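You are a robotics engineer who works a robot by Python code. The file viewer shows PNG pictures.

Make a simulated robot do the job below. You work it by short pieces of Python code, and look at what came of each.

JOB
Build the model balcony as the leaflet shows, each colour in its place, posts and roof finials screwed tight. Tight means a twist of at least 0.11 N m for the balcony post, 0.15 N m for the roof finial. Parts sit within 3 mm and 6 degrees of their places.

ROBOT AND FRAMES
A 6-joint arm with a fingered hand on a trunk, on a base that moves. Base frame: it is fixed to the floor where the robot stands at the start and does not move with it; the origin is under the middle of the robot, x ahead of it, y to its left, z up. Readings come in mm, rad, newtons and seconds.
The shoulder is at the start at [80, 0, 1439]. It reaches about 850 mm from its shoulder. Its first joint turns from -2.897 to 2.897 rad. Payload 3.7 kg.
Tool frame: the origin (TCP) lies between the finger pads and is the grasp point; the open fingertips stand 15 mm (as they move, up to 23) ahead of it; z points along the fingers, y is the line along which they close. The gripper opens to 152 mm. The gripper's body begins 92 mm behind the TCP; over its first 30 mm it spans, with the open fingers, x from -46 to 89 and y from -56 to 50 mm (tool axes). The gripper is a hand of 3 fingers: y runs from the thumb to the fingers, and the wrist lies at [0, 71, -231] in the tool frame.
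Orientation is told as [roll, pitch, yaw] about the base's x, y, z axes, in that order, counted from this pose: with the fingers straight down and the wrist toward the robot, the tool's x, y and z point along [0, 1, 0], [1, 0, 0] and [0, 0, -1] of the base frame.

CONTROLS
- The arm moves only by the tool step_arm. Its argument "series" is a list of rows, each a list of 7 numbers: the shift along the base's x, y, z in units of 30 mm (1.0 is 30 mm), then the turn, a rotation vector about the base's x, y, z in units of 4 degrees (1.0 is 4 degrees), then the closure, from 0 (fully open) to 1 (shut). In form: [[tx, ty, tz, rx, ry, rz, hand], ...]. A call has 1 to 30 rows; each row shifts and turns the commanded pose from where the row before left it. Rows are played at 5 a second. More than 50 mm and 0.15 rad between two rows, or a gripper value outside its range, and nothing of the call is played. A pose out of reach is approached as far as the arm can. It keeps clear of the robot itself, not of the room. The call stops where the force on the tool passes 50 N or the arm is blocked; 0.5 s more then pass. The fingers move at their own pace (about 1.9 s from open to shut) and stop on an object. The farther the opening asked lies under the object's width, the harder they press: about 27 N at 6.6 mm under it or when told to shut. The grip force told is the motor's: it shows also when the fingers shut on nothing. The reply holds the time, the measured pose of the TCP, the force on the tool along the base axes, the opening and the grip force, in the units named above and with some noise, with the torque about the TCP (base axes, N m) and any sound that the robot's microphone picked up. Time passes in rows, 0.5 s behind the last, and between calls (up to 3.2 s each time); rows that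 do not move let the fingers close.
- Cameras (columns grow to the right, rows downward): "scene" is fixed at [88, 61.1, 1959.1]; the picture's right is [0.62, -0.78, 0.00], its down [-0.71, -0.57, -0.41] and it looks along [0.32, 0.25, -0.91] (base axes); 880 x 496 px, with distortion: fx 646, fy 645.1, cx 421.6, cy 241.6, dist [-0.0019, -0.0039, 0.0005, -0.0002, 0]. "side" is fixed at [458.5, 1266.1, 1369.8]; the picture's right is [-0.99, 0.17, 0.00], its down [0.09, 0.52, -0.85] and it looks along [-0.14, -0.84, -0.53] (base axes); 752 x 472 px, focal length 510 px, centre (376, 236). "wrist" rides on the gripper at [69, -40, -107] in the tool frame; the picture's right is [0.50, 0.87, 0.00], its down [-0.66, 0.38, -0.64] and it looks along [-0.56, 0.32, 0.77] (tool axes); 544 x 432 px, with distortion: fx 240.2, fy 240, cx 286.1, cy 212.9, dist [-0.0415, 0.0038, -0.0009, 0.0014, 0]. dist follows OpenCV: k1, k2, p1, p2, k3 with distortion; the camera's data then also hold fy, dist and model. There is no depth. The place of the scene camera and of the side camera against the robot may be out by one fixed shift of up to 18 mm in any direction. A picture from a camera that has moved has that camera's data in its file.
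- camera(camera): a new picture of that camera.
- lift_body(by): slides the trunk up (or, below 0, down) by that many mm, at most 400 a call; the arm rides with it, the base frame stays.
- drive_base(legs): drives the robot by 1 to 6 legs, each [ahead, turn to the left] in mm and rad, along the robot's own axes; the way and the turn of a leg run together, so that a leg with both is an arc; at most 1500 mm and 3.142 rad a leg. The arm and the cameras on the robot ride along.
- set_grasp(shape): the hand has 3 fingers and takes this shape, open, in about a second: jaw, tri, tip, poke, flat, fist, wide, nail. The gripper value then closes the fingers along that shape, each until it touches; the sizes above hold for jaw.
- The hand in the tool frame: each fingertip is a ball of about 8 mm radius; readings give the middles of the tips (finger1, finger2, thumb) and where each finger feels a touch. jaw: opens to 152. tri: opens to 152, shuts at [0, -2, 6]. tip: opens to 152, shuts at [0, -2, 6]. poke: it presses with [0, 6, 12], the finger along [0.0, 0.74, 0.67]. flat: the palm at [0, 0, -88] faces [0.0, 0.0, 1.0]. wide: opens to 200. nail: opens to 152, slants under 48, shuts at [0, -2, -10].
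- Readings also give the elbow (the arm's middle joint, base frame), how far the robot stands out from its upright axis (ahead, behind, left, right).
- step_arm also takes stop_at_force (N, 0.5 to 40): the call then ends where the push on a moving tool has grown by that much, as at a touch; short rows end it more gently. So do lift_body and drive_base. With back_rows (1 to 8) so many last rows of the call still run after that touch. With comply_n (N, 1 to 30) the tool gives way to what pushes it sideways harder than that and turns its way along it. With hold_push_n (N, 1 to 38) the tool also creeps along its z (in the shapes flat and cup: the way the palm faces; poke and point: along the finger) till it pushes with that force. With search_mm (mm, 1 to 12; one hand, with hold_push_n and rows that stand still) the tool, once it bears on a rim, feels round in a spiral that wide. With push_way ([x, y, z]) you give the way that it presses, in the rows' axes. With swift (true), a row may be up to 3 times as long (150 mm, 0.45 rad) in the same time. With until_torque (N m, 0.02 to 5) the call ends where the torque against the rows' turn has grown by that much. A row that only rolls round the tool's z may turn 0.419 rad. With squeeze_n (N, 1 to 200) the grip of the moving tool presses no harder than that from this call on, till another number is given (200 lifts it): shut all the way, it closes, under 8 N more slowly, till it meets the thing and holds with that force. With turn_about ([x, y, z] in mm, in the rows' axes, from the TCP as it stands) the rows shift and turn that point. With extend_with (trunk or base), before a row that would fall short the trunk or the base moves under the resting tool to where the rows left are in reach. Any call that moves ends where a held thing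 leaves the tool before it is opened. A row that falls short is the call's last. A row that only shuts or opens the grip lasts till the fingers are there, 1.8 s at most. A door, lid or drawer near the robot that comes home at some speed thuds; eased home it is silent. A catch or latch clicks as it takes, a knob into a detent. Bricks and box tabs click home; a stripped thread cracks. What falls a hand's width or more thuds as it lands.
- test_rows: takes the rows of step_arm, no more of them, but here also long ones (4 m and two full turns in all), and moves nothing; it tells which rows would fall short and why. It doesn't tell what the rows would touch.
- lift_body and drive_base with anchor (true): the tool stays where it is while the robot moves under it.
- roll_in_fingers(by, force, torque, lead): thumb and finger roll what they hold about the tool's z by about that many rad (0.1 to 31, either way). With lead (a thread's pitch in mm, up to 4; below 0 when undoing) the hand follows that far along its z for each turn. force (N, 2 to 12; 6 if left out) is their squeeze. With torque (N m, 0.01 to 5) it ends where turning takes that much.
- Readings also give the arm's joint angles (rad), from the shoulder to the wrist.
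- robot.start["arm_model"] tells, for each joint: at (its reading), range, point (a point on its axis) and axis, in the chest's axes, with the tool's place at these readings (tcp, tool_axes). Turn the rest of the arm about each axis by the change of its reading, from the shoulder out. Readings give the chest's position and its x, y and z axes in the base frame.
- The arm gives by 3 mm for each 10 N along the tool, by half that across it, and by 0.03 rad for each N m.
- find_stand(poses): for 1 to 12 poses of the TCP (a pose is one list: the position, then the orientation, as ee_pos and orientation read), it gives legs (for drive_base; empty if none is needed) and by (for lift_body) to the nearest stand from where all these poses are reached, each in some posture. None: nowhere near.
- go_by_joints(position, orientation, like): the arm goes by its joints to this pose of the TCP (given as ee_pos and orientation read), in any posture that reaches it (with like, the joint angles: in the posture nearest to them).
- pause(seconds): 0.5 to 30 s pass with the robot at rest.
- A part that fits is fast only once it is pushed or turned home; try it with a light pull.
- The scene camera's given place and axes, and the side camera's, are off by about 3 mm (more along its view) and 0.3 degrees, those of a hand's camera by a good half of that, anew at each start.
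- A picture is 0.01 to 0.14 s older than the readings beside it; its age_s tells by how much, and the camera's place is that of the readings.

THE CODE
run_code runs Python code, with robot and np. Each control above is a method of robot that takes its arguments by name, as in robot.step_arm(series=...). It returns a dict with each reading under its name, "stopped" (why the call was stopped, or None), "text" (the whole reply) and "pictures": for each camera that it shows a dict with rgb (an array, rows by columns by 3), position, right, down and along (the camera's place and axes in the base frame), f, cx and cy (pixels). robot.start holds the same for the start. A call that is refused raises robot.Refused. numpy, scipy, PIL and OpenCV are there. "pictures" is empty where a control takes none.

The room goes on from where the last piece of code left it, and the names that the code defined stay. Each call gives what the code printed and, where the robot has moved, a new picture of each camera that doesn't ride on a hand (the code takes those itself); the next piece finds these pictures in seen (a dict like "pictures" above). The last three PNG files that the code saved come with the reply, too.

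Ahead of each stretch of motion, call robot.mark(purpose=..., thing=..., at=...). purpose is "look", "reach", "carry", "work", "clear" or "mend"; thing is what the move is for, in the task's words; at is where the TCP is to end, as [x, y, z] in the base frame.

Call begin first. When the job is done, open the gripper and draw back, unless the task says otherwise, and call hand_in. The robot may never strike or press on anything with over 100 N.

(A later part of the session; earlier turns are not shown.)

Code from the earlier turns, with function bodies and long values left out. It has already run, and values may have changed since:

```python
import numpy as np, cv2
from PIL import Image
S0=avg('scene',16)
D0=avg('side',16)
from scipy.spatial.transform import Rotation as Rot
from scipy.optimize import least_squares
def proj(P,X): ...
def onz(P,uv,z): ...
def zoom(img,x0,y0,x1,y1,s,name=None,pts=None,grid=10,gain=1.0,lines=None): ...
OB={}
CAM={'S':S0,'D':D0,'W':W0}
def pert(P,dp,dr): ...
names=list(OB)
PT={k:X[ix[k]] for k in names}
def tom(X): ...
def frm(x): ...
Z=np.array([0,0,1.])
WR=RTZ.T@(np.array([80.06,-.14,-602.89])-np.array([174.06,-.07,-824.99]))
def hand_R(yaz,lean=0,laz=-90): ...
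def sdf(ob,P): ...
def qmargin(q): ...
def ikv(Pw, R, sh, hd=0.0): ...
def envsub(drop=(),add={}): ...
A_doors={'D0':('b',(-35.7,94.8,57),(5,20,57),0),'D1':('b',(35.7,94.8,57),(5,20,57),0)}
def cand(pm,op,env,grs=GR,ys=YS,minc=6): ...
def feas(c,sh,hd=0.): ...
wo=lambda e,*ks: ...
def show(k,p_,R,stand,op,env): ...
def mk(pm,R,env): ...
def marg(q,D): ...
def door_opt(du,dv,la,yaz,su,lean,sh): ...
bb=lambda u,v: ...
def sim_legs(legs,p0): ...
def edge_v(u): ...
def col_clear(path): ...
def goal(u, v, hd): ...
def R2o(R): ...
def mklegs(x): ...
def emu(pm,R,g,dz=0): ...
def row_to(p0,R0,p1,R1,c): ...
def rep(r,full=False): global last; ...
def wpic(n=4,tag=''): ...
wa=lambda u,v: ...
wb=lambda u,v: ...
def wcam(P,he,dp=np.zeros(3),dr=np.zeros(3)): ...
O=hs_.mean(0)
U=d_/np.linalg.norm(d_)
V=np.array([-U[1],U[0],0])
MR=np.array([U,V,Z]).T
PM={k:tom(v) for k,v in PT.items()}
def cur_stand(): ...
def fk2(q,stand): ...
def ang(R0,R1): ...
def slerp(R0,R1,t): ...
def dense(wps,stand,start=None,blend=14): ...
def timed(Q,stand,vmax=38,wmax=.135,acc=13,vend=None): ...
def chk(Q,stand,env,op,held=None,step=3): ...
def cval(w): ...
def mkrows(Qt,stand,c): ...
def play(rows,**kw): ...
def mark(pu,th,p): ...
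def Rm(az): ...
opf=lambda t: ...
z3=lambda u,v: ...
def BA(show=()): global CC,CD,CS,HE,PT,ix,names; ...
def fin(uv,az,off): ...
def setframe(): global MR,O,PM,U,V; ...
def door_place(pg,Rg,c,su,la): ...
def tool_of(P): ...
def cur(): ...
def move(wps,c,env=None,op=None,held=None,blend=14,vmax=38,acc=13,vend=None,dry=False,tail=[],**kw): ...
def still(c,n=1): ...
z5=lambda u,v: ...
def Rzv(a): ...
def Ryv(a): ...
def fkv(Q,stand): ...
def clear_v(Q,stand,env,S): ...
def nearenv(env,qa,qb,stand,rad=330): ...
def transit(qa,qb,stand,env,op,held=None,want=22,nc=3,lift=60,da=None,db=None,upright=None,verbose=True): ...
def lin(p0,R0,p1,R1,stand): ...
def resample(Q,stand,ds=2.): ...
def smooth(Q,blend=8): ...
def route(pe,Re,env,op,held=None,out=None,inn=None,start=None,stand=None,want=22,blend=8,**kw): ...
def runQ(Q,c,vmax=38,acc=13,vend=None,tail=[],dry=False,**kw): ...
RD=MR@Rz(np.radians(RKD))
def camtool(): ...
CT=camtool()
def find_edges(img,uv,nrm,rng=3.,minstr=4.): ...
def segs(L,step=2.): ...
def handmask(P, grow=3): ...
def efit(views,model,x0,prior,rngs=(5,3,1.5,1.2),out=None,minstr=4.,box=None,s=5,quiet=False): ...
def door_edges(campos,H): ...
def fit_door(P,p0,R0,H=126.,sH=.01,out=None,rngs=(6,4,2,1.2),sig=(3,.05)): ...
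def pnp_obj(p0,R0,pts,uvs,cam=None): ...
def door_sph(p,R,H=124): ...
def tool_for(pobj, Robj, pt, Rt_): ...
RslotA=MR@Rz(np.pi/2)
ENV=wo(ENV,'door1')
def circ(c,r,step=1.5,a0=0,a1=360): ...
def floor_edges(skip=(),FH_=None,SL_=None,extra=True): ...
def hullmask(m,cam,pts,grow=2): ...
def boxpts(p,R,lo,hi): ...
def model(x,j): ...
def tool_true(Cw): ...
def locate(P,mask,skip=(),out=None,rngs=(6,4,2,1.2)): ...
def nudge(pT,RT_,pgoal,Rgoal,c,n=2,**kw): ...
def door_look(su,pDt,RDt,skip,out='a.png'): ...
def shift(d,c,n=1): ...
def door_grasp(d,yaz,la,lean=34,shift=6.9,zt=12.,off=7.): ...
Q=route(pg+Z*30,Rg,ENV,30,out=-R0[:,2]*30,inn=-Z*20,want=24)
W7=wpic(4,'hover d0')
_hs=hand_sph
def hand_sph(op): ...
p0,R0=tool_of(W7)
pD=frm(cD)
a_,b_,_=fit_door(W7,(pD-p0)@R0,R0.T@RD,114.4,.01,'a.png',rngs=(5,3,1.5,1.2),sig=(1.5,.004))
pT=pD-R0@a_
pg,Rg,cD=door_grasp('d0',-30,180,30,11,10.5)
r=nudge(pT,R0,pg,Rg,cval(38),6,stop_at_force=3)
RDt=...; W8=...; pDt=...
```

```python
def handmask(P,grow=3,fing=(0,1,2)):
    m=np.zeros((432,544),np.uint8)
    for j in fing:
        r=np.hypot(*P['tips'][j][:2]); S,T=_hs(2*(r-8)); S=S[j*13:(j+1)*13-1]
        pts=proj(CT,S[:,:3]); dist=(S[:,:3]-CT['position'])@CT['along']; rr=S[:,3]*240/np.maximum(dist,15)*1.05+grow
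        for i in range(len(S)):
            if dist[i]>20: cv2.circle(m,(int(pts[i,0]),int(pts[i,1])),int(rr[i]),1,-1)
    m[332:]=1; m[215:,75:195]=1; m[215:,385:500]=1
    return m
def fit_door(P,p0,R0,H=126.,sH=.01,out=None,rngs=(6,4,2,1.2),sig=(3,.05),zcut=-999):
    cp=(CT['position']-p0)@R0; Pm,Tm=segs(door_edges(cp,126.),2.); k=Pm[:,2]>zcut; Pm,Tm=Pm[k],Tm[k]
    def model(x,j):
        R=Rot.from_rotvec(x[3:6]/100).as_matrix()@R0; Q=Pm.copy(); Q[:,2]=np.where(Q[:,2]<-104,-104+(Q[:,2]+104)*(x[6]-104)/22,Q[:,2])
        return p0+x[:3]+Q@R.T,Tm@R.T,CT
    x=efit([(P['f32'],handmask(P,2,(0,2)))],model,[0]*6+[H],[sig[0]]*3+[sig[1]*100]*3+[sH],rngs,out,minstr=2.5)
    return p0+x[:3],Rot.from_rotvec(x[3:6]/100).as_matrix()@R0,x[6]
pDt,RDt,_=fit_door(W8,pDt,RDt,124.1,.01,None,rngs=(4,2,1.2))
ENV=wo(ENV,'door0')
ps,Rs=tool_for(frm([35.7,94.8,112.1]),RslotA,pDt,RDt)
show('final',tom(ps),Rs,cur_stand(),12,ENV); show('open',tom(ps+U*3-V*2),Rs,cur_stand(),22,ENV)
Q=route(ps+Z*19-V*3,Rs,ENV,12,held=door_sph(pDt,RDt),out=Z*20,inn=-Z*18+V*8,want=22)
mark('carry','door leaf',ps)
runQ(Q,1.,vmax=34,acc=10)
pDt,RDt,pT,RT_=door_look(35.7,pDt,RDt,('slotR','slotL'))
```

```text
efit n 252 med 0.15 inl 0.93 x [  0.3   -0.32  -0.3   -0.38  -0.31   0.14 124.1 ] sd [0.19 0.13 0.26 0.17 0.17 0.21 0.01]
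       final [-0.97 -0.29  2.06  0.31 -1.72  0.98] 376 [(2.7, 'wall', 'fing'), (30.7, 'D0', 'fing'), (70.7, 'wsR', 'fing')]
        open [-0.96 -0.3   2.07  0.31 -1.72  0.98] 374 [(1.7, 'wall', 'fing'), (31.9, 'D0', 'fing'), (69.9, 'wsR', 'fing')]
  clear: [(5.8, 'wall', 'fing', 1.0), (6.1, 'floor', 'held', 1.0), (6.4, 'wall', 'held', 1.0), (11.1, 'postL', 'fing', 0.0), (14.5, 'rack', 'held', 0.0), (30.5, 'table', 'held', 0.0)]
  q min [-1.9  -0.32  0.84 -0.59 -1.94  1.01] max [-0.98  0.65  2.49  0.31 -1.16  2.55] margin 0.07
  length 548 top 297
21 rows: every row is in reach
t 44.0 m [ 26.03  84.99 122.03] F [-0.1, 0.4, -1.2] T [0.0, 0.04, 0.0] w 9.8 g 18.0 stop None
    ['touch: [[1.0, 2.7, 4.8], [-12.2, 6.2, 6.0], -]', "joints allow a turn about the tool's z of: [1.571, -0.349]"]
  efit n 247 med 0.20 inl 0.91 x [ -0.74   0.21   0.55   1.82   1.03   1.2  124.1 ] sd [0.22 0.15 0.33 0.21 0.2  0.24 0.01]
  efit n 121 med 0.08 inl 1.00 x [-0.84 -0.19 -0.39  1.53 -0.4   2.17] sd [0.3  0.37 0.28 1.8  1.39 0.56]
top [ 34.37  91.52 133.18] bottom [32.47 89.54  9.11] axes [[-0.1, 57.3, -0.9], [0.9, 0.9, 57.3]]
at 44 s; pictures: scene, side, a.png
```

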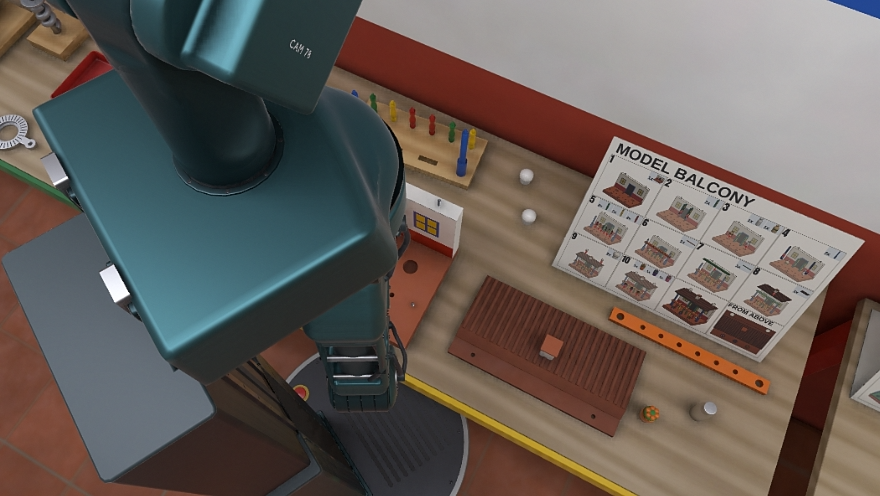

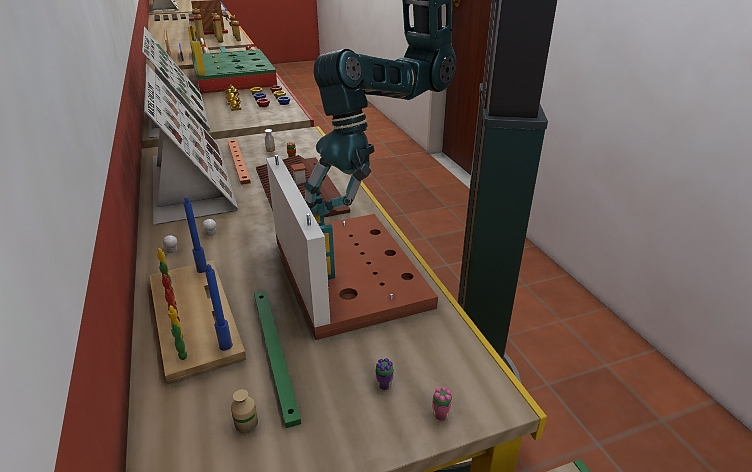

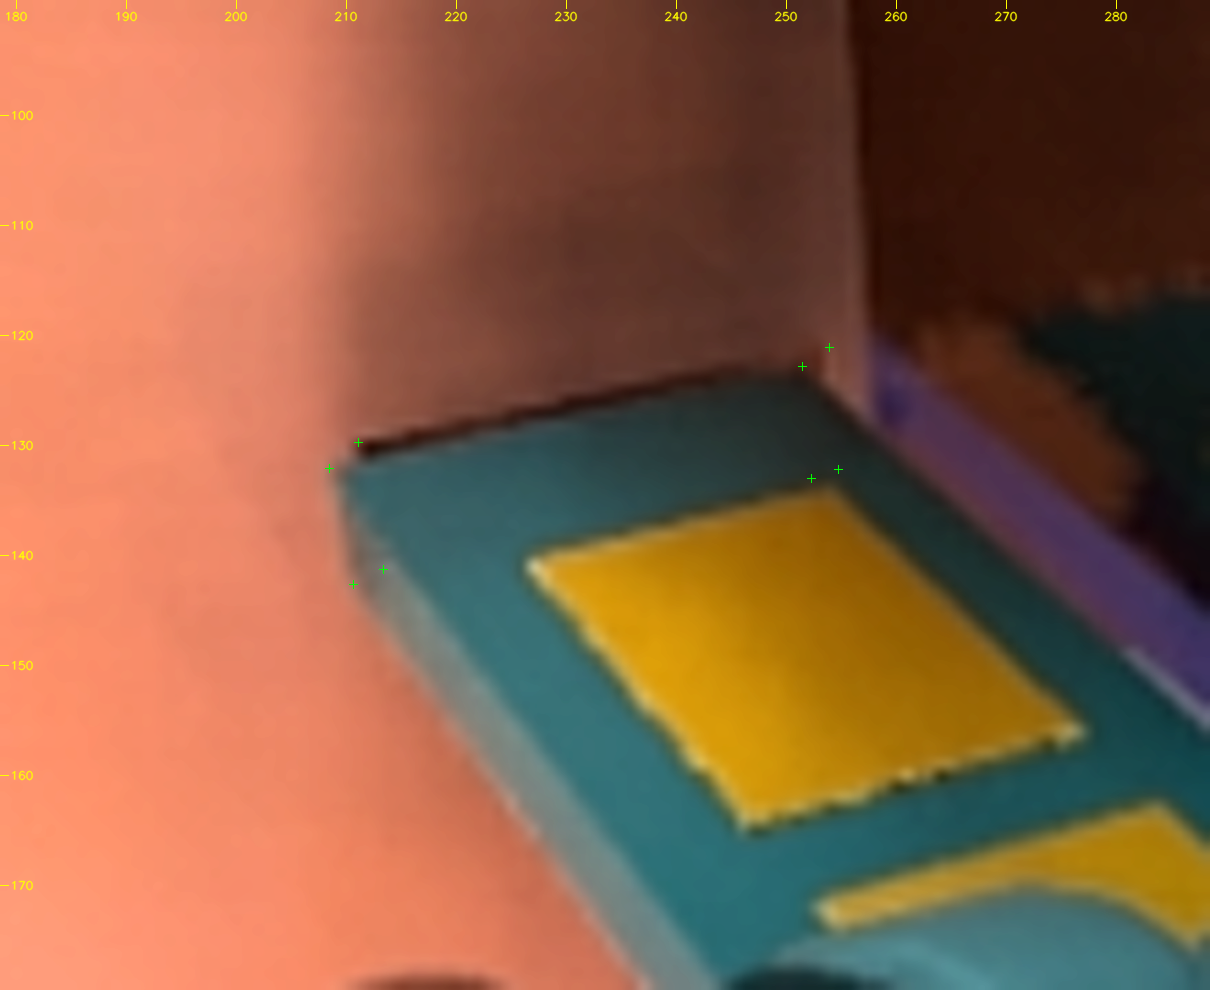

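```python
pgo,Rgo=tool_for(frm([35.6,94.8,124.1+3]),RslotA,pDt,RDt)
nudge(pT,RT_,pgo,Rgo,1.,3)
pDt,RDt,pT,RT_=door_look(35.7,pDt,RDt,('slotR','slotL'))
bot=tom(pT+RT_@(pDt-RDt[:,2]*124.1)); err=np.array([35.5,94.8,0])-bot; err[2]=0; print(err)
if np.abs(err).max()<1.5:
    mark('work','door leaf',pT-Z*15); z0=cur()[0]
    play(shift(MR@err-Z*1.5,1.)+shift(-Z*18,1.,9),stop_at_force=5); print(tom(cur()[0])-tom(z0))
    P=wpic(4); a_,b_,_=fit_door(P,pDt,RDt,124.1,.01,'b.png',rngs=(3,2,1.2),sig=(1,.02),zcut=-107)
    Cw=locate(P,hullmask(handmask(P),CT,boxpts(a_,b_,(-20,-5,-124),(20,5,0)),1),('slotR','slotL')); pT,RT_=tool_true(Cw); print('top',tom(pT+RT_@a_),'bottom',tom(pT+RT_@(a_-b_[:,2]*124.1)))
```

```text
t 44.8 m [ 27.42  86.34 112.83] F [0.7, -0.4, 0.2] T [0.0, -0.02, 0.0] w 9.8 g 17.6 stop None
    ['touch: [[1.9, 2.0, 5.2], [-11.3, 5.6, 6.0], -]', "joints allow a turn about the tool's z of: [1.571, -0.524]"]
  efit n 252 med 0.22 inl 0.88 x [ -0.51   0.58   1.21   0.89   0.44  -0.65 124.1 ] sd [0.24 0.17 0.35 0.23 0.22 0.26 0.01]
  efit n 114 med 0.07 inl 1.00 x [-1.88  0.05  1.    0.8   0.15  0.43] sd [0.28 0.26 0.25 1.39 1.34 0.49]
top [ 36.84  94.01 124.76] bottom [35.12 93.9   0.67] axes [[-0.6, 57.3, -0.0], [0.8, 0.0, 57.3]]
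[0.38 0.9  0.  ]
t 47.3 m [ 27.64  88.95 100.63] F [0.5, 0.1, 0.8] T [-0.01, 0.0, 0.0] w 10.0 g 18.3 stop stopped in row 10: the force on the tool changed by as much as was asked; the commanded pose now lies on the row's line, as far along as the tool got
    ['touch: [-, [-11.2, 5.7, 6.4], -]', "joints allow a turn about the tool's z of: [1.396, -0.698]", "stopped in row 10: the force on the tool changed by as much as was asked; the commanded pose now lies on the row's line, as far along as the tool got"]
[  0.93  -0.38 -13.38]
  efit n 197 med 0.24 inl 0.85 x [  0.26  -0.36  -0.61  -0.79  -0.29  -0.64 124.1 ] sd [0.26 0.16 0.35 0.24 0.25 0.33 0.01]
  efit n 106 med 0.08 inl 1.00 x [-0.6   1.21  0.91  0.07  0.12  1.54] sd [0.26 0.21 0.21 1.19 1.34 0.5 ]
top [ 36.45  94.74 111.75] bottom [ 35.79  95.26 -12.35]
at 47 s; pictures: scene, side, a.png, b.png
```

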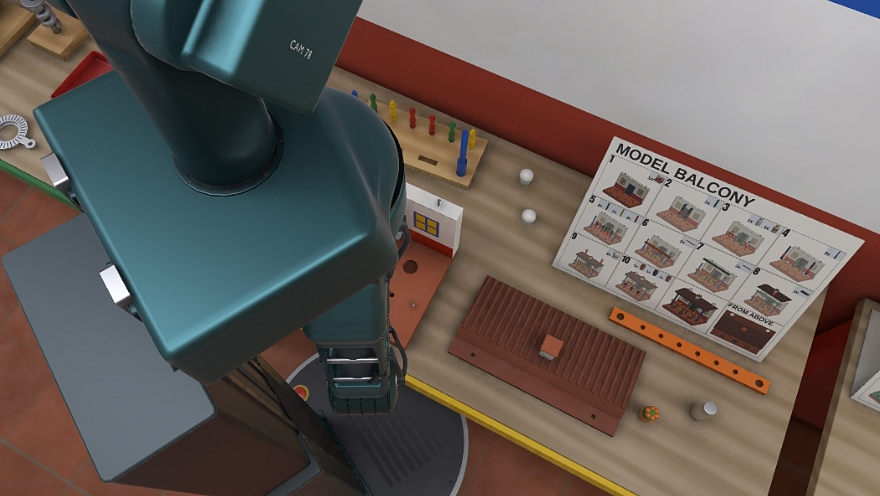

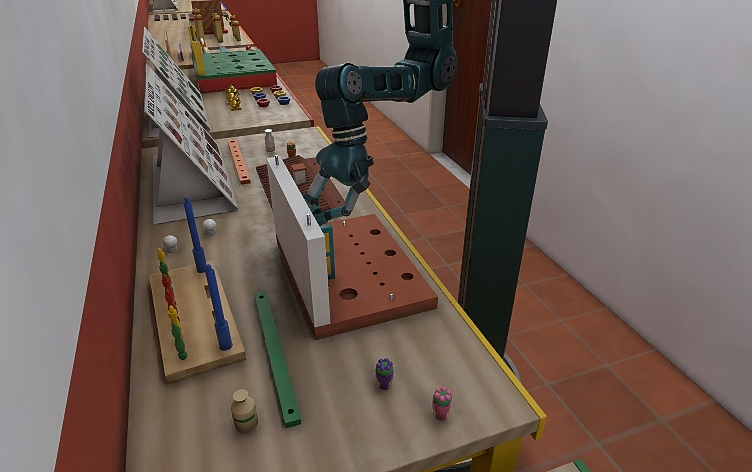

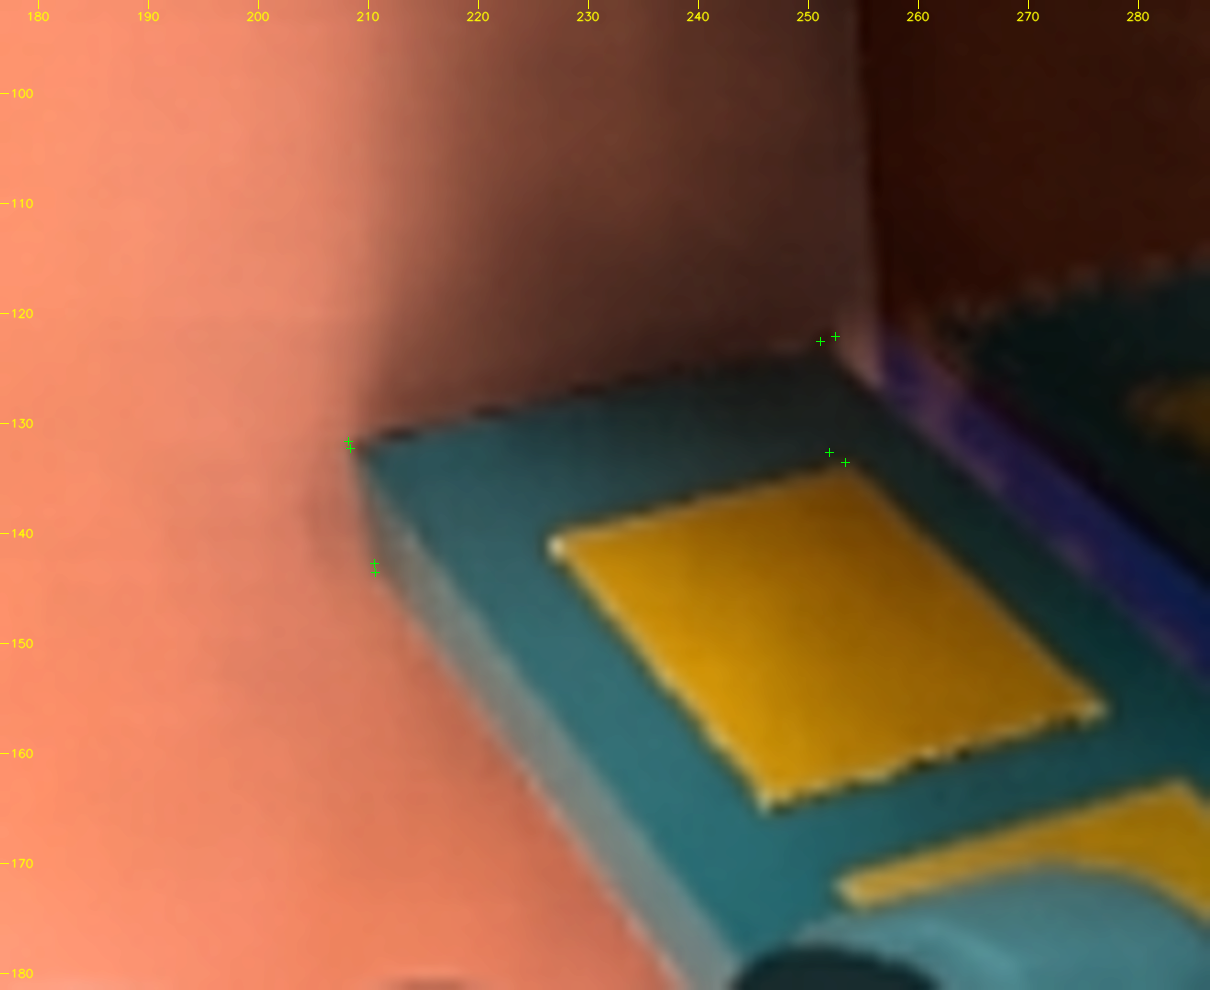

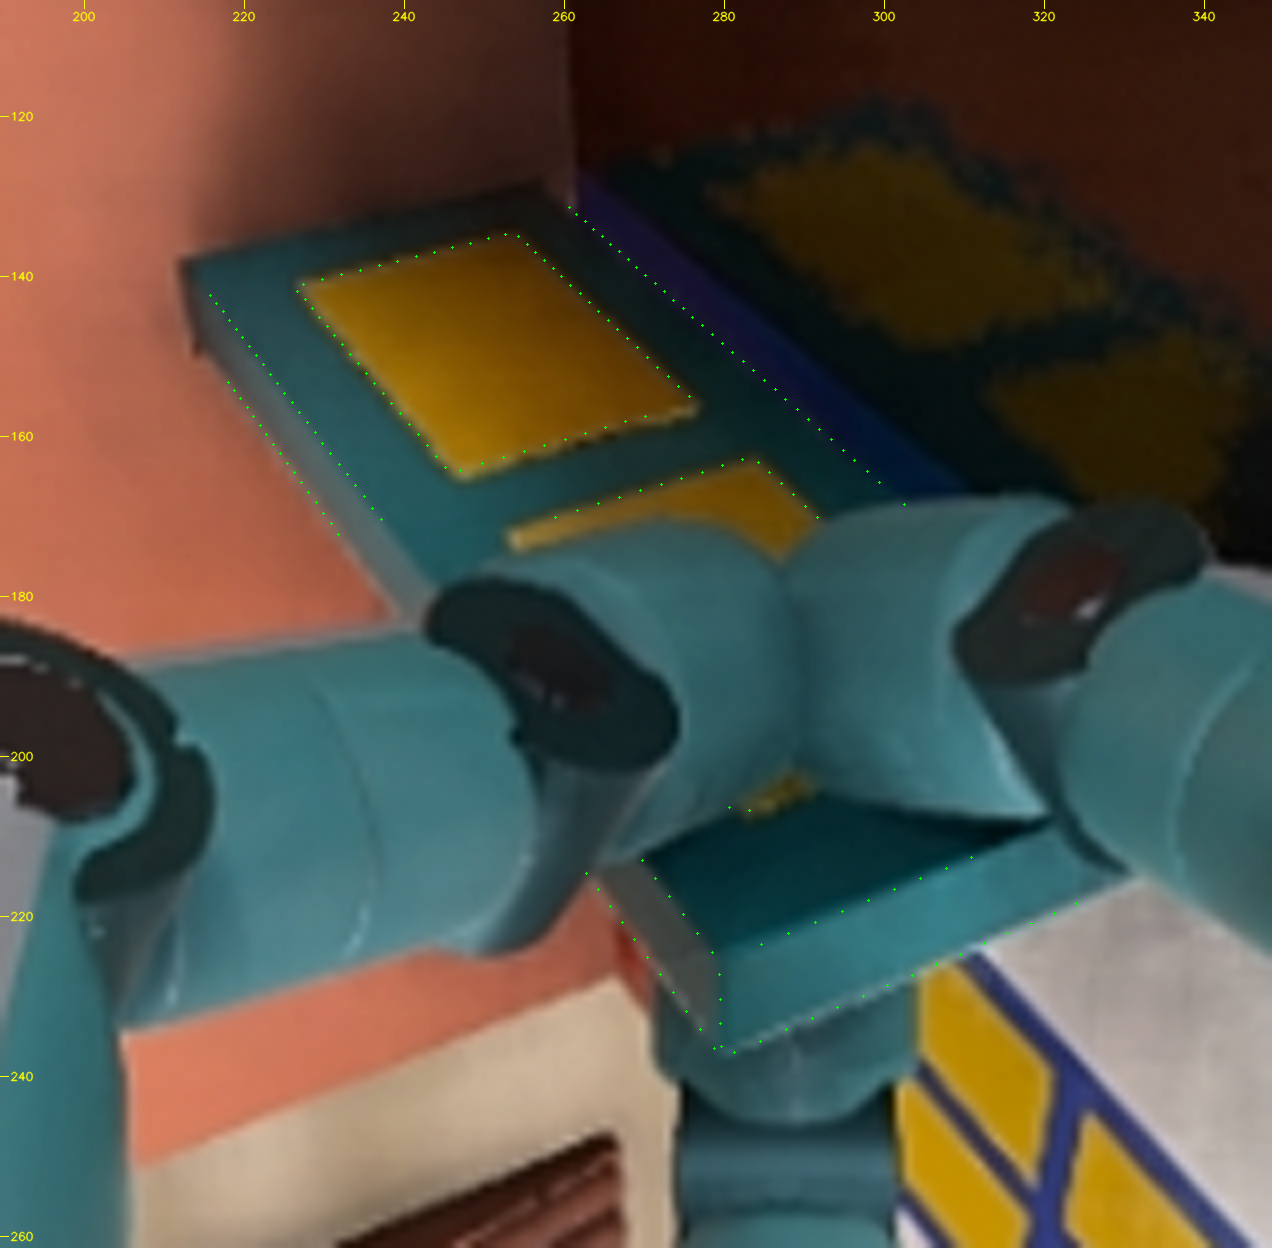

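```python
ENV['D1']=A_doors['D1']
a=zoom(S0['rgb'],682,395,726,428,16,None,gain=1.4); b=zoom(D0['rgb'],248,123,292,156,16,None,gain=1.2)
c=zoom(S0['rgb'],278,92,322,125,16,None,gain=1.3); d=zoom(D0['rgb'],222,386,266,436,16,None,gain=1.2)[:,:704]
Image.fromarray(np.vstack([np.hstack([a,b]),np.hstack([np.vstack([c,np.zeros((272,704,3),np.uint8)]),d])])).save('a.png')
GR=[(0,0)]+[(th,be) for th in (8,12,16,20,25) for be in range(-180,180,20)]; YS=np.arange(-180,180,10)
def cand(pm,op,env,grs=None,ys=None,minc=5,tipc=1):
    grs=grs or GR; ys=YS if ys is None else ys
    idx=[(g,y) for g in range(len(grs)) for y in ys]
    R=np.array([hand_R(y,grs[g][0],y+grs[g][1]) for g,y in idx]); p=frm(pm)-6*R[:,:,2]   # pm is the middle of the tips
    S,T=hand_sph(op); P=tom((p[:,None]+np.einsum('sk,njk->nsj',S[:,:3],R)).reshape(-1,3))
    env={k:v for k,v in env.items() if sdf(v,np.array([pm],float))[0]<330}
    cl=np.min([sdf(ob,P) for ob in env.values()],0).reshape(len(idx),-1)-S[:,3]
    mc=np.where(S[:,2]>0,tipc,minc); ok=(cl>=mc).all(1)
    return dict(idx=np.array(idx)[ok],R=R[ok],p=p[ok],w=p[ok]+R[ok]@WR,cl=cl[ok][:,S[:,2]<=0].min(1) if ok.any() else np.zeros(0),env={k:v for k,v in env.items() if k in('wall','wsL','wsR','PL','PR','Roof','Chim','table','floor','Beam')})
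def score(c,sh,hd):
    q,el,D=ikv(c['w'],c['R'],sh,hd); m=marg(q,D)
    fc=np.min([np.min([sdf(ob,tom(el+(c['w']-el)*t)) for ob in c['env'].values()],0) for t in (0,.25,.5,.75)],0)-56
    return np.where((fc>8)&(np.hypot(*(c['w']-sh)[:,:2].T)>110),m,-9),q,D
def pairs(ca,cb,sha,shb,hda,hdb,grs=None,top=8,mm=.08,wl=.05):
    grs=grs or GR; ma,qa,Da=score(ca,sha,hda); mb,qb,Db=score(cb,shb,hdb); L=[]
    for g in set(ca['idx'][ma>mm,0])&set(cb['idx'][mb>mm,0]):
        best=None
        for i in np.where((ca['idx'][:,0]==g)&(ma>mm))[0]:
            for j in np.where((cb['idx'][:,0]==g)&(mb>mm))[0]:
                s=min(ca['cl'][i],cb['cl'][j],14)/10+min(ma[i],mb[j],.3)*2-np.abs(qa[i]-qb[j])[3:].sum()*.2-grs[g][0]*wl
                if best is None or s>best[0]: best=(s,i,j)
        s,i,j=best; L.append((round(s,2),grs[g],int(ca['idx'][i,1]),int(cb['idx'][j,1]),round(ca['cl'][i],1),round(cb['cl'][j],1),round(ma[i],2),round(mb[j],2),qa[i],qb[j]))
    L.sort(key=lambda x:-x[0])
    for l in L[:top]: print('  ',*l)
    return L
cp=cand(np.r_[PM['can'][:2],4],40,wo(ENV,'can')); cs=cand((94.65,66.8,18),34,wo(ENV,'can'))
sh,hd=cur_stand()
for dz in (0,-40,-80,-120):
    print(dz); pairs(cp,cs,sh+Z*dz,sh+Z*dz,hd,hd,top=5)
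```

```text
0
-40
-80
   -0.13 (20, 0) 170 -110 18.9 8.4 0.08 0.09 [ 0.54  0.57  0.75 -1.06 -0.71 -1.8 ] [-1.4  -0.51  2.06 -1.03 -1.29 -1.72]
   -0.17 (16, 20) 170 -120 19.5 6.2 0.13 0.11 [ 0.6   0.55  0.83 -0.81 -0.67 -1.98] [-1.29 -0.49  2.09 -0.93 -1.32 -1.68]
   -0.27 (20, 100) 140 -140 12.5 6.4 0.08 0.08 [ 0.68  0.63  0.75 -0.56 -0.87 -1.67] [-0.82 -0.52  2.17 -0.52 -1.16 -1.73]
   -0.31 (20, 20) 160 -120 12.4 6.6 0.09 0.09 [ 0.54  0.57  0.75 -1.05 -0.78 -1.63] [-1.38 -0.51  2.07 -1.02 -1.35 -1.55]
   -0.32 (16, 80) 150 -170 13.9 6.8 0.09 0.16 [ 0.65  0.62  0.76 -0.64 -0.81 -1.78] [-1.2  -0.34  2.06 -0.8  -1.84 -1.12]
-120
   0.28 (16, 120) 130 -160 22.1 10.4 0.09 0.21 [ 0.67  0.72  0.76 -0.52 -1.15 -1.64] [-0.9  -0.39  2.29 -0.58 -1.69 -1.56]
   0.23 (12, 100) 140 -170 21.3 9.5 0.11 0.08 [ 0.64  0.7   0.8  -0.58 -1.09 -1.77] [-1.07 -0.31  2.23 -0.73 -1.93 -1.36]
   0.14 (16, 100) 130 -160 19.7 8.1 0.14 0.2 [ 0.63  0.66  0.85 -0.62 -1.16 -1.58] [-1.04 -0.4   2.28 -0.7  -1.72 -1.44]
   0.12 (20, 120) 130 -150 19.2 9.3 0.14 0.15 [ 0.7   0.67  0.86 -0.46 -1.13 -1.67] [-0.76 -0.45  2.32 -0.44 -1.47 -1.77]
   -0.02 (20, -120) -80 10 18.0 8.2 0.13 0.17 [ 0.73  0.68  0.84  0.51 -1.2   1.52] [-0.54 -0.43  2.31  0.56 -1.65  1.45]
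at 47 s; pictures: a.png
```

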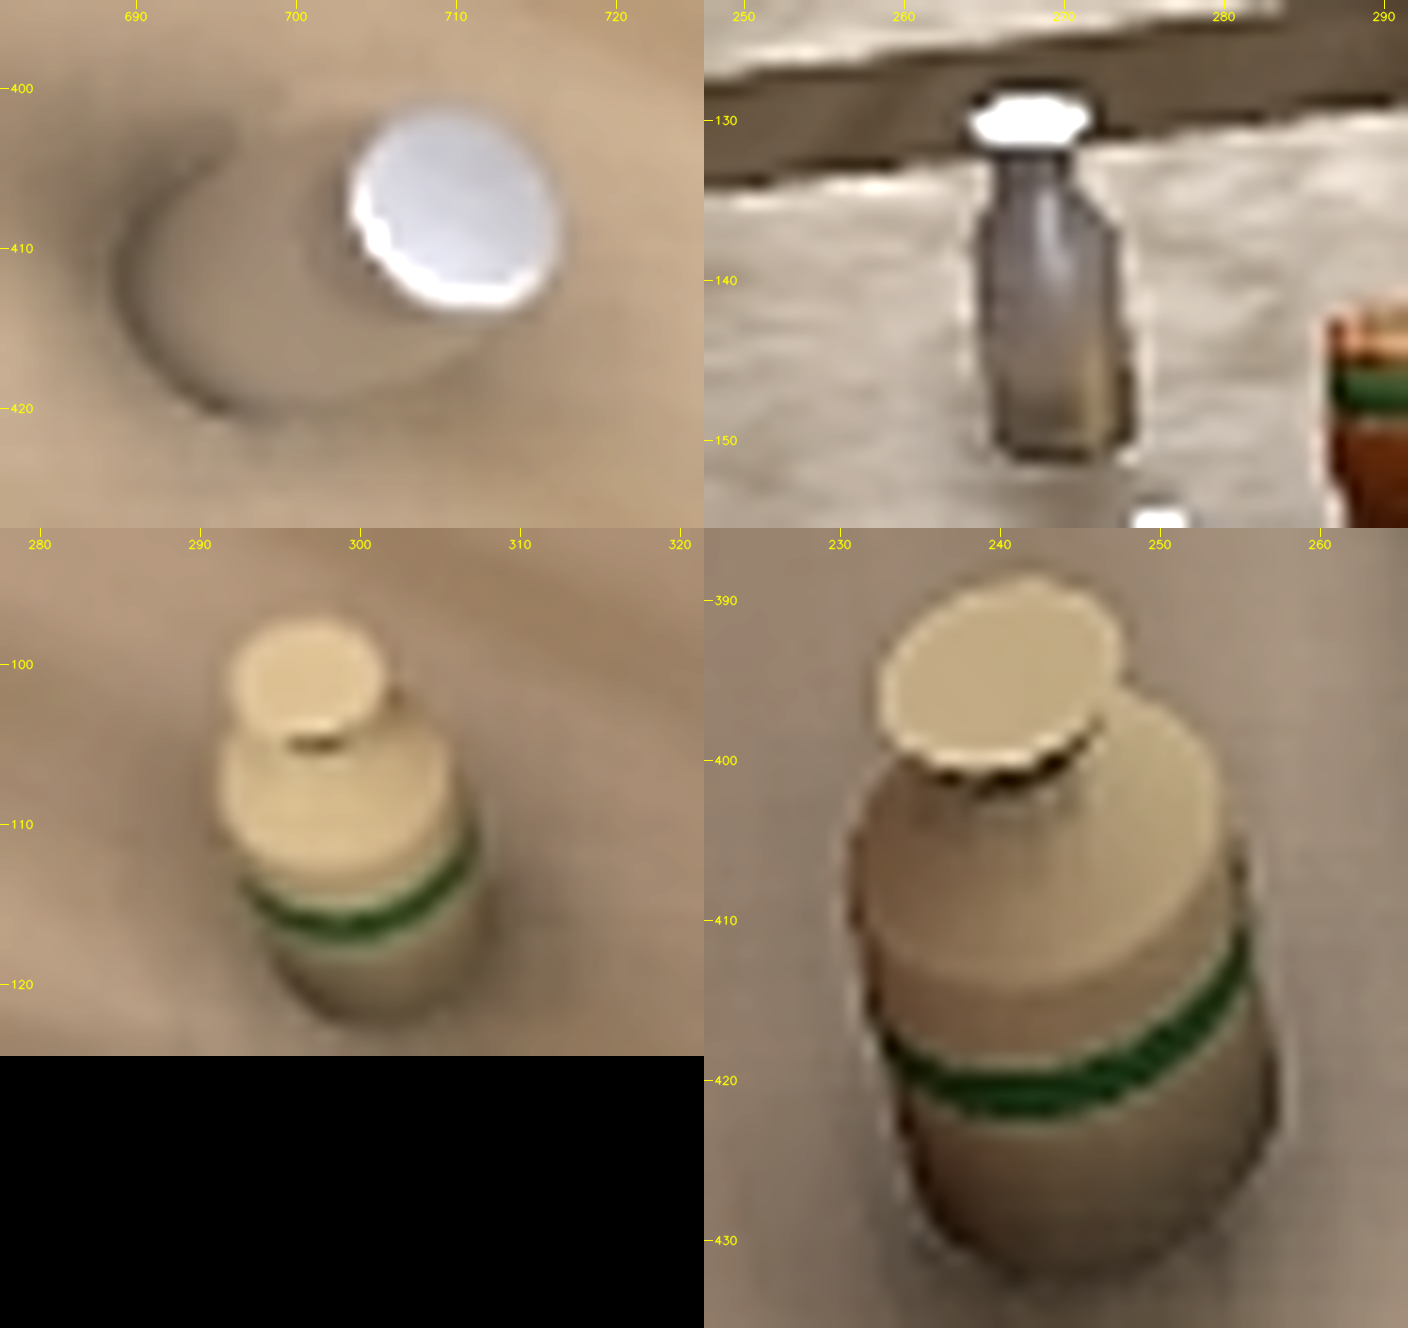

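```python
def subset(c,sh,hd,sgn):
    q,el,D=ikv(c['w'],c['R'],sh,hd); k=q[:,5]*sgn>0
    return {**c,**{n:c[n][k] for n in('idx','R','p','w','cl')}}
for dz,dz2 in ((-120,-120),(-140,-140),(-160,-160),(-140,-40)):
    print(dz,dz2); pairs(subset(cp,sh+Z*dz,hd,1),subset(cs,sh+Z*dz2,hd,1),sh+Z*dz,sh+Z*dz2,hd,hd,top=5,mm=.06)
```

```text
-120 -120
   -0.02 (20, -120) -80 10 18.0 8.2 0.13 0.17 [ 0.73  0.68  0.84  0.51 -1.2   1.52] [-0.54 -0.43  2.31  0.56 -1.65  1.45]
   -0.16 (20, -100) -80 10 12.4 6.6 0.18 0.16 [ 0.79  0.62  0.91  0.65 -1.21  1.42] [-0.35 -0.44  2.28  0.72 -1.71  1.28]
   -0.27 (25, -120) -60 30 18.4 7.9 0.17 0.16 [ 0.77  0.64  0.89  0.57 -1.34  1.14] [-0.41 -0.44  2.29  0.61 -1.82  0.99]
-140 -140
   0.08 (20, -120) -80 10 18.0 8.2 0.2 0.19 [ 0.73  0.66  0.95  0.5  -1.27  1.56] [-0.54 -0.41  2.38  0.56 -1.72  1.49]
   -0.09 (20, -100) -70 10 15.1 6.6 0.19 0.17 [ 0.81  0.65  0.93  0.68 -1.37  1.29] [-0.35 -0.43  2.35  0.72 -1.78  1.34]
   -0.26 (25, -120) -60 20 18.4 7.9 0.23 0.14 [ 0.77  0.63  0.99  0.56 -1.41  1.19] [-0.5  -0.46  2.38  0.58 -1.74  1.24]
-160 -160
   -0.04 (20, -120) -70 10 18.9 8.2 0.24 0.12 [ 0.76  0.68  1.    0.54 -1.43  1.42] [-0.54 -0.39  2.44  0.57 -1.8   1.54]
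   -0.16 (20, -100) -70 10 15.1 6.6 0.25 0.15 [ 0.81  0.65  1.02  0.67 -1.43  1.34] [-0.35 -0.41  2.42  0.74 -1.84  1.4 ]
   -0.32 (25, -120) -60 20 18.4 7.9 0.3 0.12 [ 0.77  0.62  1.07  0.55 -1.48  1.23] [-0.5  -0.44  2.45  0.59 -1.81  1.29]
-140 -40
   0.13 (20, -120) -70 10 18.9 8.2 0.18 0.17 [ 0.76  0.68  0.91  0.55 -1.36  1.37] [-0.54 -0.43  2.01  0.57 -1.39  1.29]
   -0.08 (20, -100) -70 10 15.1 6.6 0.19 0.16 [ 0.81  0.65  0.93  0.68 -1.37  1.29] [-0.35 -0.44  1.98  0.71 -1.48  1.08]
   -0.19 (25, -120) -50 30 19.3 7.9 0.19 0.16 [ 0.8   0.66  0.92  0.58 -1.5   1.  ] [-0.41 -0.44  1.99  0.59 -1.57  0.82]
   -0.32 (20, -140) -60 40 17.9 6.6 0.08 0.25 [ 0.73  0.78  0.74  0.47 -1.42  1.26] [-0.55 -0.35  1.98  0.47 -1.73  0.89]
at 47 s; pictures: none, as the robot has not moved
```

```python
p0,R0=cur(); mark('clear','door leaf',p0-R0[:,2]*35)
play(shift(U*2.5-V*3,cval(22))+still(cval(22)))
Rg=hand_R(-80,20,-200); pg=frm(np.r_[PM['can'][:2],4])-6*Rg[:,2]
ph=pg+Z*50
p0,R0=cur()
Q=route(ph+Z*130,Rg,ENV,30,out=-R0[:,2]*30,inn=None,want=25)
mark('reach','milk can',pg)
rows=runQ(Q,lambda t:cval(22) if t<.2 else cval(46))
if isinstance(rows,dict) and not rows['stopped']:
    rep(robot.lift_body(by=-130)); print(last['chest position'],tom(cur()[0]),tom(ph))
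    W9=wpic(4,'hover can'); zoom(W9['rgb'],0,0,544,432,3,'a.png',grid=20,pts=proj(wcam(W9,HE),[PT[k] for k in names if (PT[k]-W9['position'])@W9['along']>30]))
```

```text
t 48.1 m [ 29.89  84.41 100.13] F [-0.1, 0.3, 0.6] T [0.0, 0.01, 0.02] w 21.9 g 0.1 stop None
    ["joints allow a turn about the tool's z of: [1.396, -0.698]"]
  clear: [(0.0, 'wall', 'fing', 0.0), (1.2, 'D1', 'fing', 0.0), (28.5, 'wsR', 'fing', 0.22), (30.9, 'D0', 'fing', 0.0), (50.1, 'wsR', 'cam', 0.37), (73.8, 'floor', 'fing', 0.0)]
  q min [-1.03 -0.39  1.1   0.24 -1.93  0.98] max [ 0.73  0.66  2.42  0.49 -1.41  1.64] margin 0.07
  length 709 top 192
23 rows: every row is in reach
t 53.3 m [677.41  60.04 190.53] F [-1.1, -0.8, -0.4] T [0.02, 0.0, 0.0] w 45.9 g 0.0 stop None
    ["joints allow a turn about the tool's z of: [1.222, -1.047]"]
t 55.3 m [678.    59.41  61.33] F [-0.1, 0.1, -1.0] T [0.02, 0.0, 0.04] w 45.9 g 0.0 stop None
[149.2, 298.6, 1307.8] [678.05  59.2   61.11] [678.45  59.86  59.64]
at 55 s; pictures: scene, side, a.png
```

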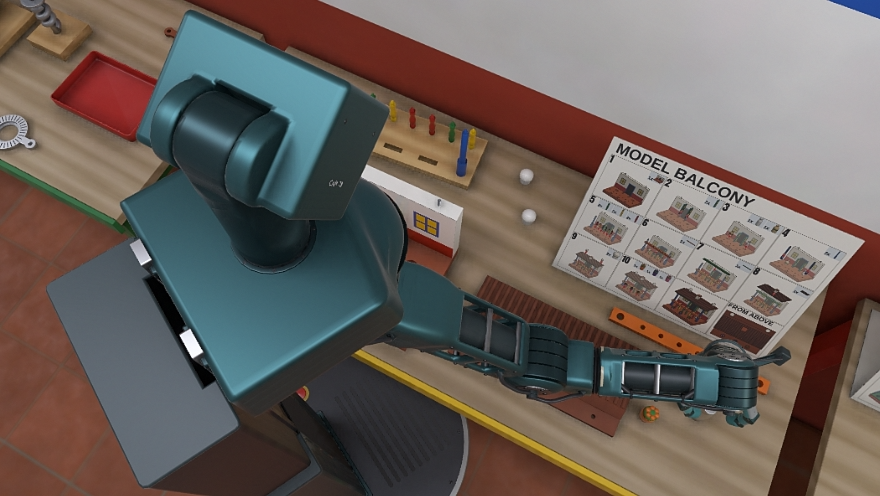

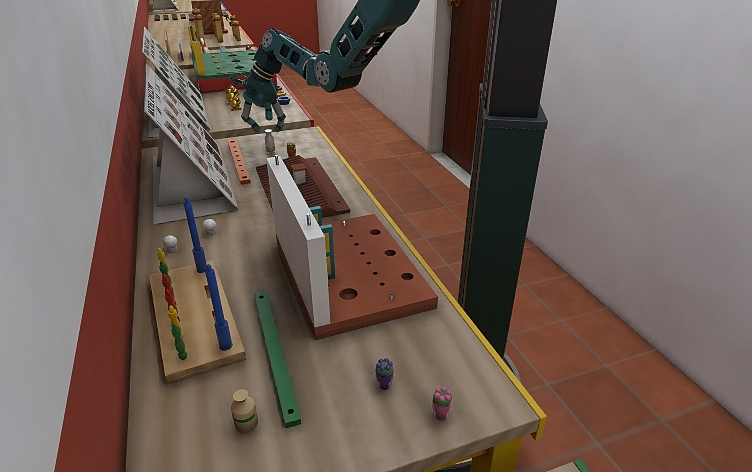

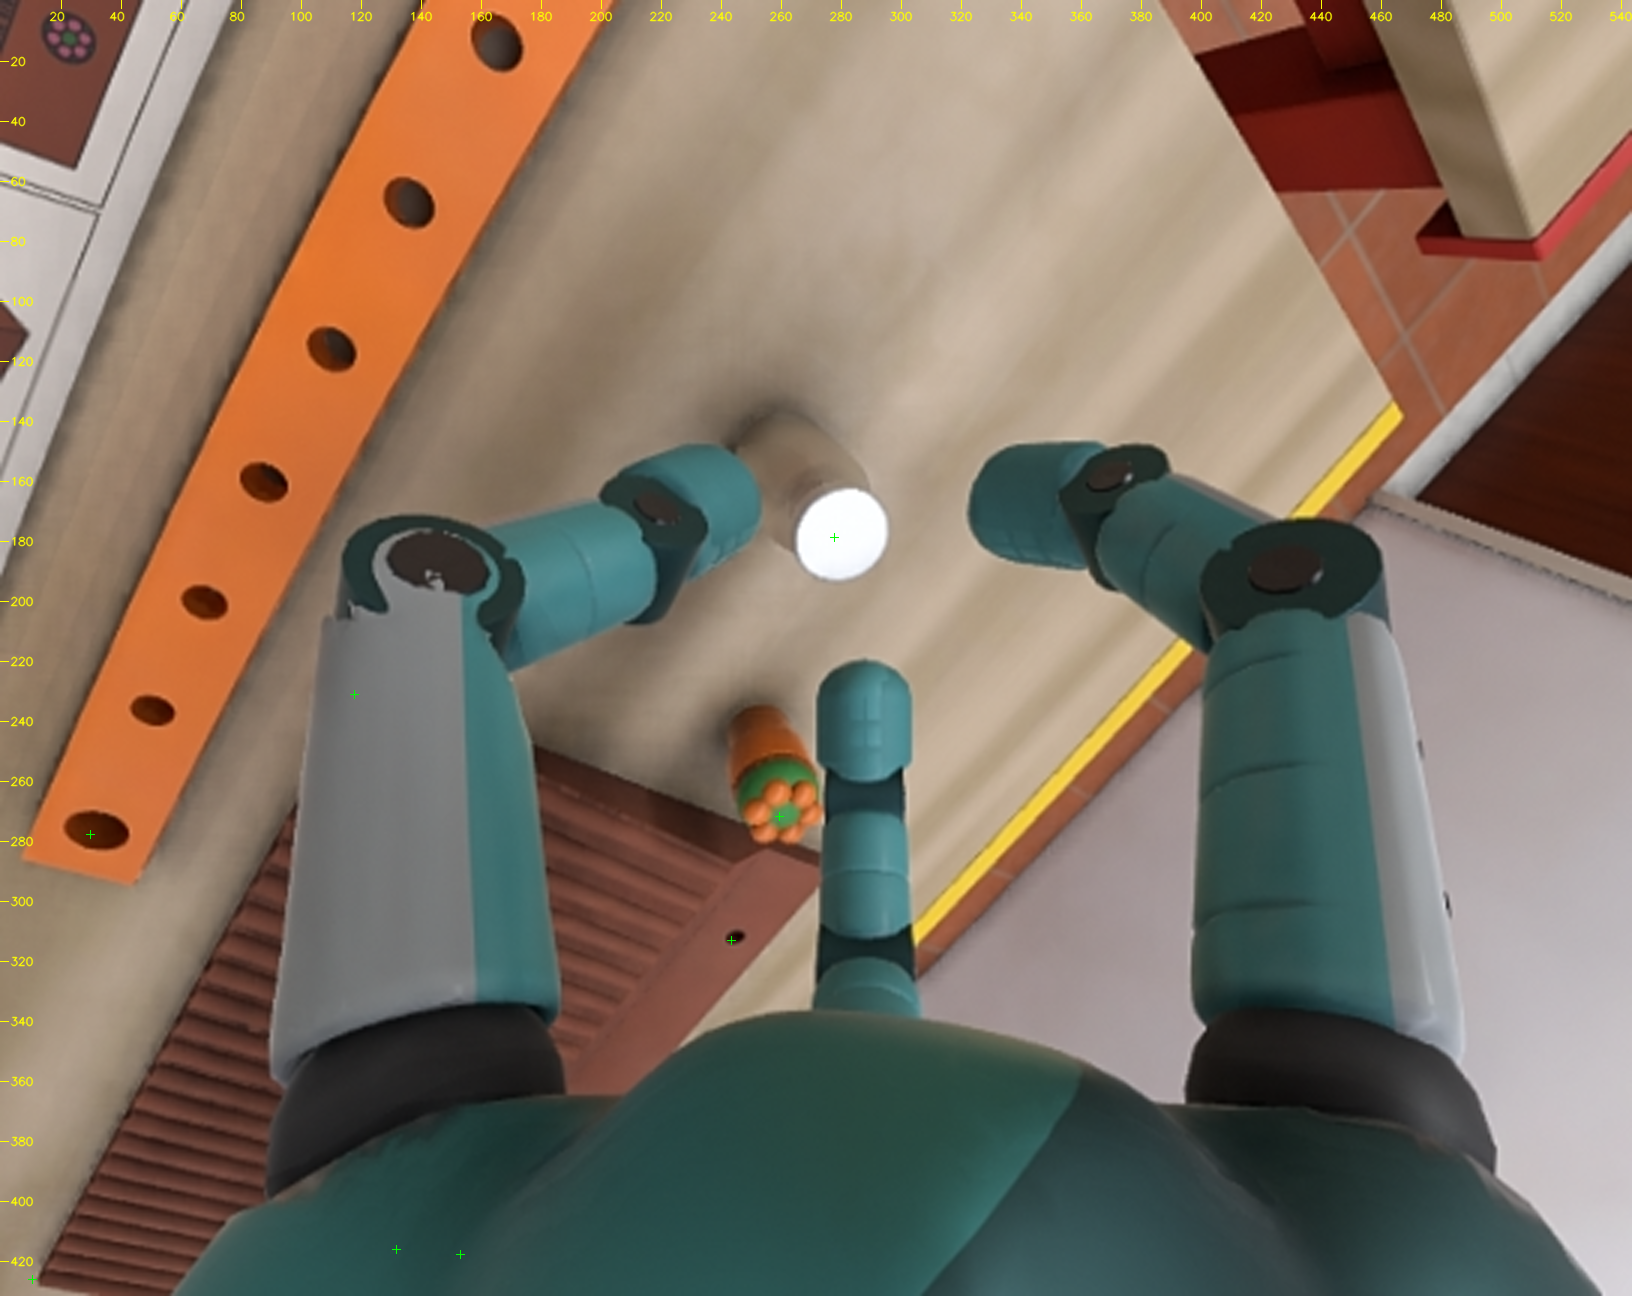

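```python
def loc_pts(P,obs,sig=1.5):
    cam0=wcam(P,HE); X=np.array([PT[k] for k in obs]); uv=np.array(list(obs.values()))
    s=least_squares(lambda x:np.r_[(proj(pert(cam0,x[:3],x[3:]/1000),X)-uv).ravel()/.5,x/([sig]*3+[1.5]*3)],np.zeros(6),loss='soft_l1')
    print('  loc',s.x[:3]@MR,s.x[3:],'res',np.round(s.fun[:-6]*.5,1)); return pert(cam0,s.x[:3],s.x[3:]/1000)
o9={'can':z3(841.5,533.5),'railL':z3(96,830),'orange':z3(783,815),'roofR':z3(735,937),'roofC1':z3(39,1283)}
C9=loc_pts(W9,o9); CAM['W9']=W9
for k,uv in o9.items(): OB[k]['W9']=uv
pT,RT_=tool_true(C9); lid=onz(C9,o9['can'],PT['can'][2]); print(tom(lid),PM['can'],'lid dia',np.linalg.norm(onz(C9,z3(795,538),lid[2])-onz(C9,z3(888,530),lid[2])))
print('rail holes',tom(onz(C9,[z3(*u) for u in [(96,830),(152,710),(204,602),(264,481),(331,348),(409,202),(497,44)]],PT['railL'][2])))
pg=np.r_[lid[:2],O[2]+4]-6*Rg[:,2]
nudge(pT,RT_,pg,Rg,cval(46),4)
W10=wpic(4,'pregrasp can')
play(still(1.,2),squeeze_n=10); print(last['fingertips'])
W11=wpic(4,'grasp can')
Image.fromarray(np.hstack([zoom(P['rgb'],210,120,370,280,5,None,grid=20) for P in (W10,W11)])).save('a.png')
```

```text
loc [-1.37  0.82  0.  ] [-0.14 -0.24 -1.03] res [-0.2  0.1  0.1  0.8  0.5 -0.5 -0.   0.3 -0.8 -1.9]
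[680.48  59.09  34.22] [680.38  59.16  34.22] lid dia 20.963807126021162
rail holes [[493.8  164.07 -15.97]
 [538.45 163.19 -15.97]
 [574.19 162.46 -15.97]
 [610.25 161.72 -15.97]
 [645.92 161.18 -15.97]
 [681.67 160.38 -15.97]
 [717.17 159.53 -15.97]]
t 56.6 m [678.21  58.45   8.93] F [-0.3, 0.6, 0.3] T [-0.03, -0.04, -0.02] w 45.9 g 0.1 stop None
    ["joints allow a turn about the tool's z of: [1.047, -0.524]"]
t 58.1 m [678.29  58.33   8.83] F [0.0, -0.3, -0.1] T [0.02, 0.01, 0.02] w 26.4 g 7.1 stop None
    ['mean force: [0.13, -0.01, 0.09]', 'touch: [[14.0, 7.9, 3.8], [-11.4, 5.4, 6.9], [-0.7, -15.2, 7.2]]', "joints allow a turn about the tool's z of: [1.047, -0.524]"]
[[19.5, 11.2, 6.3], [-16.4, 8.9, 6.0], [-0.3, -20.9, 5.8]]
at 58 s; pictures: scene, side, a.png
```

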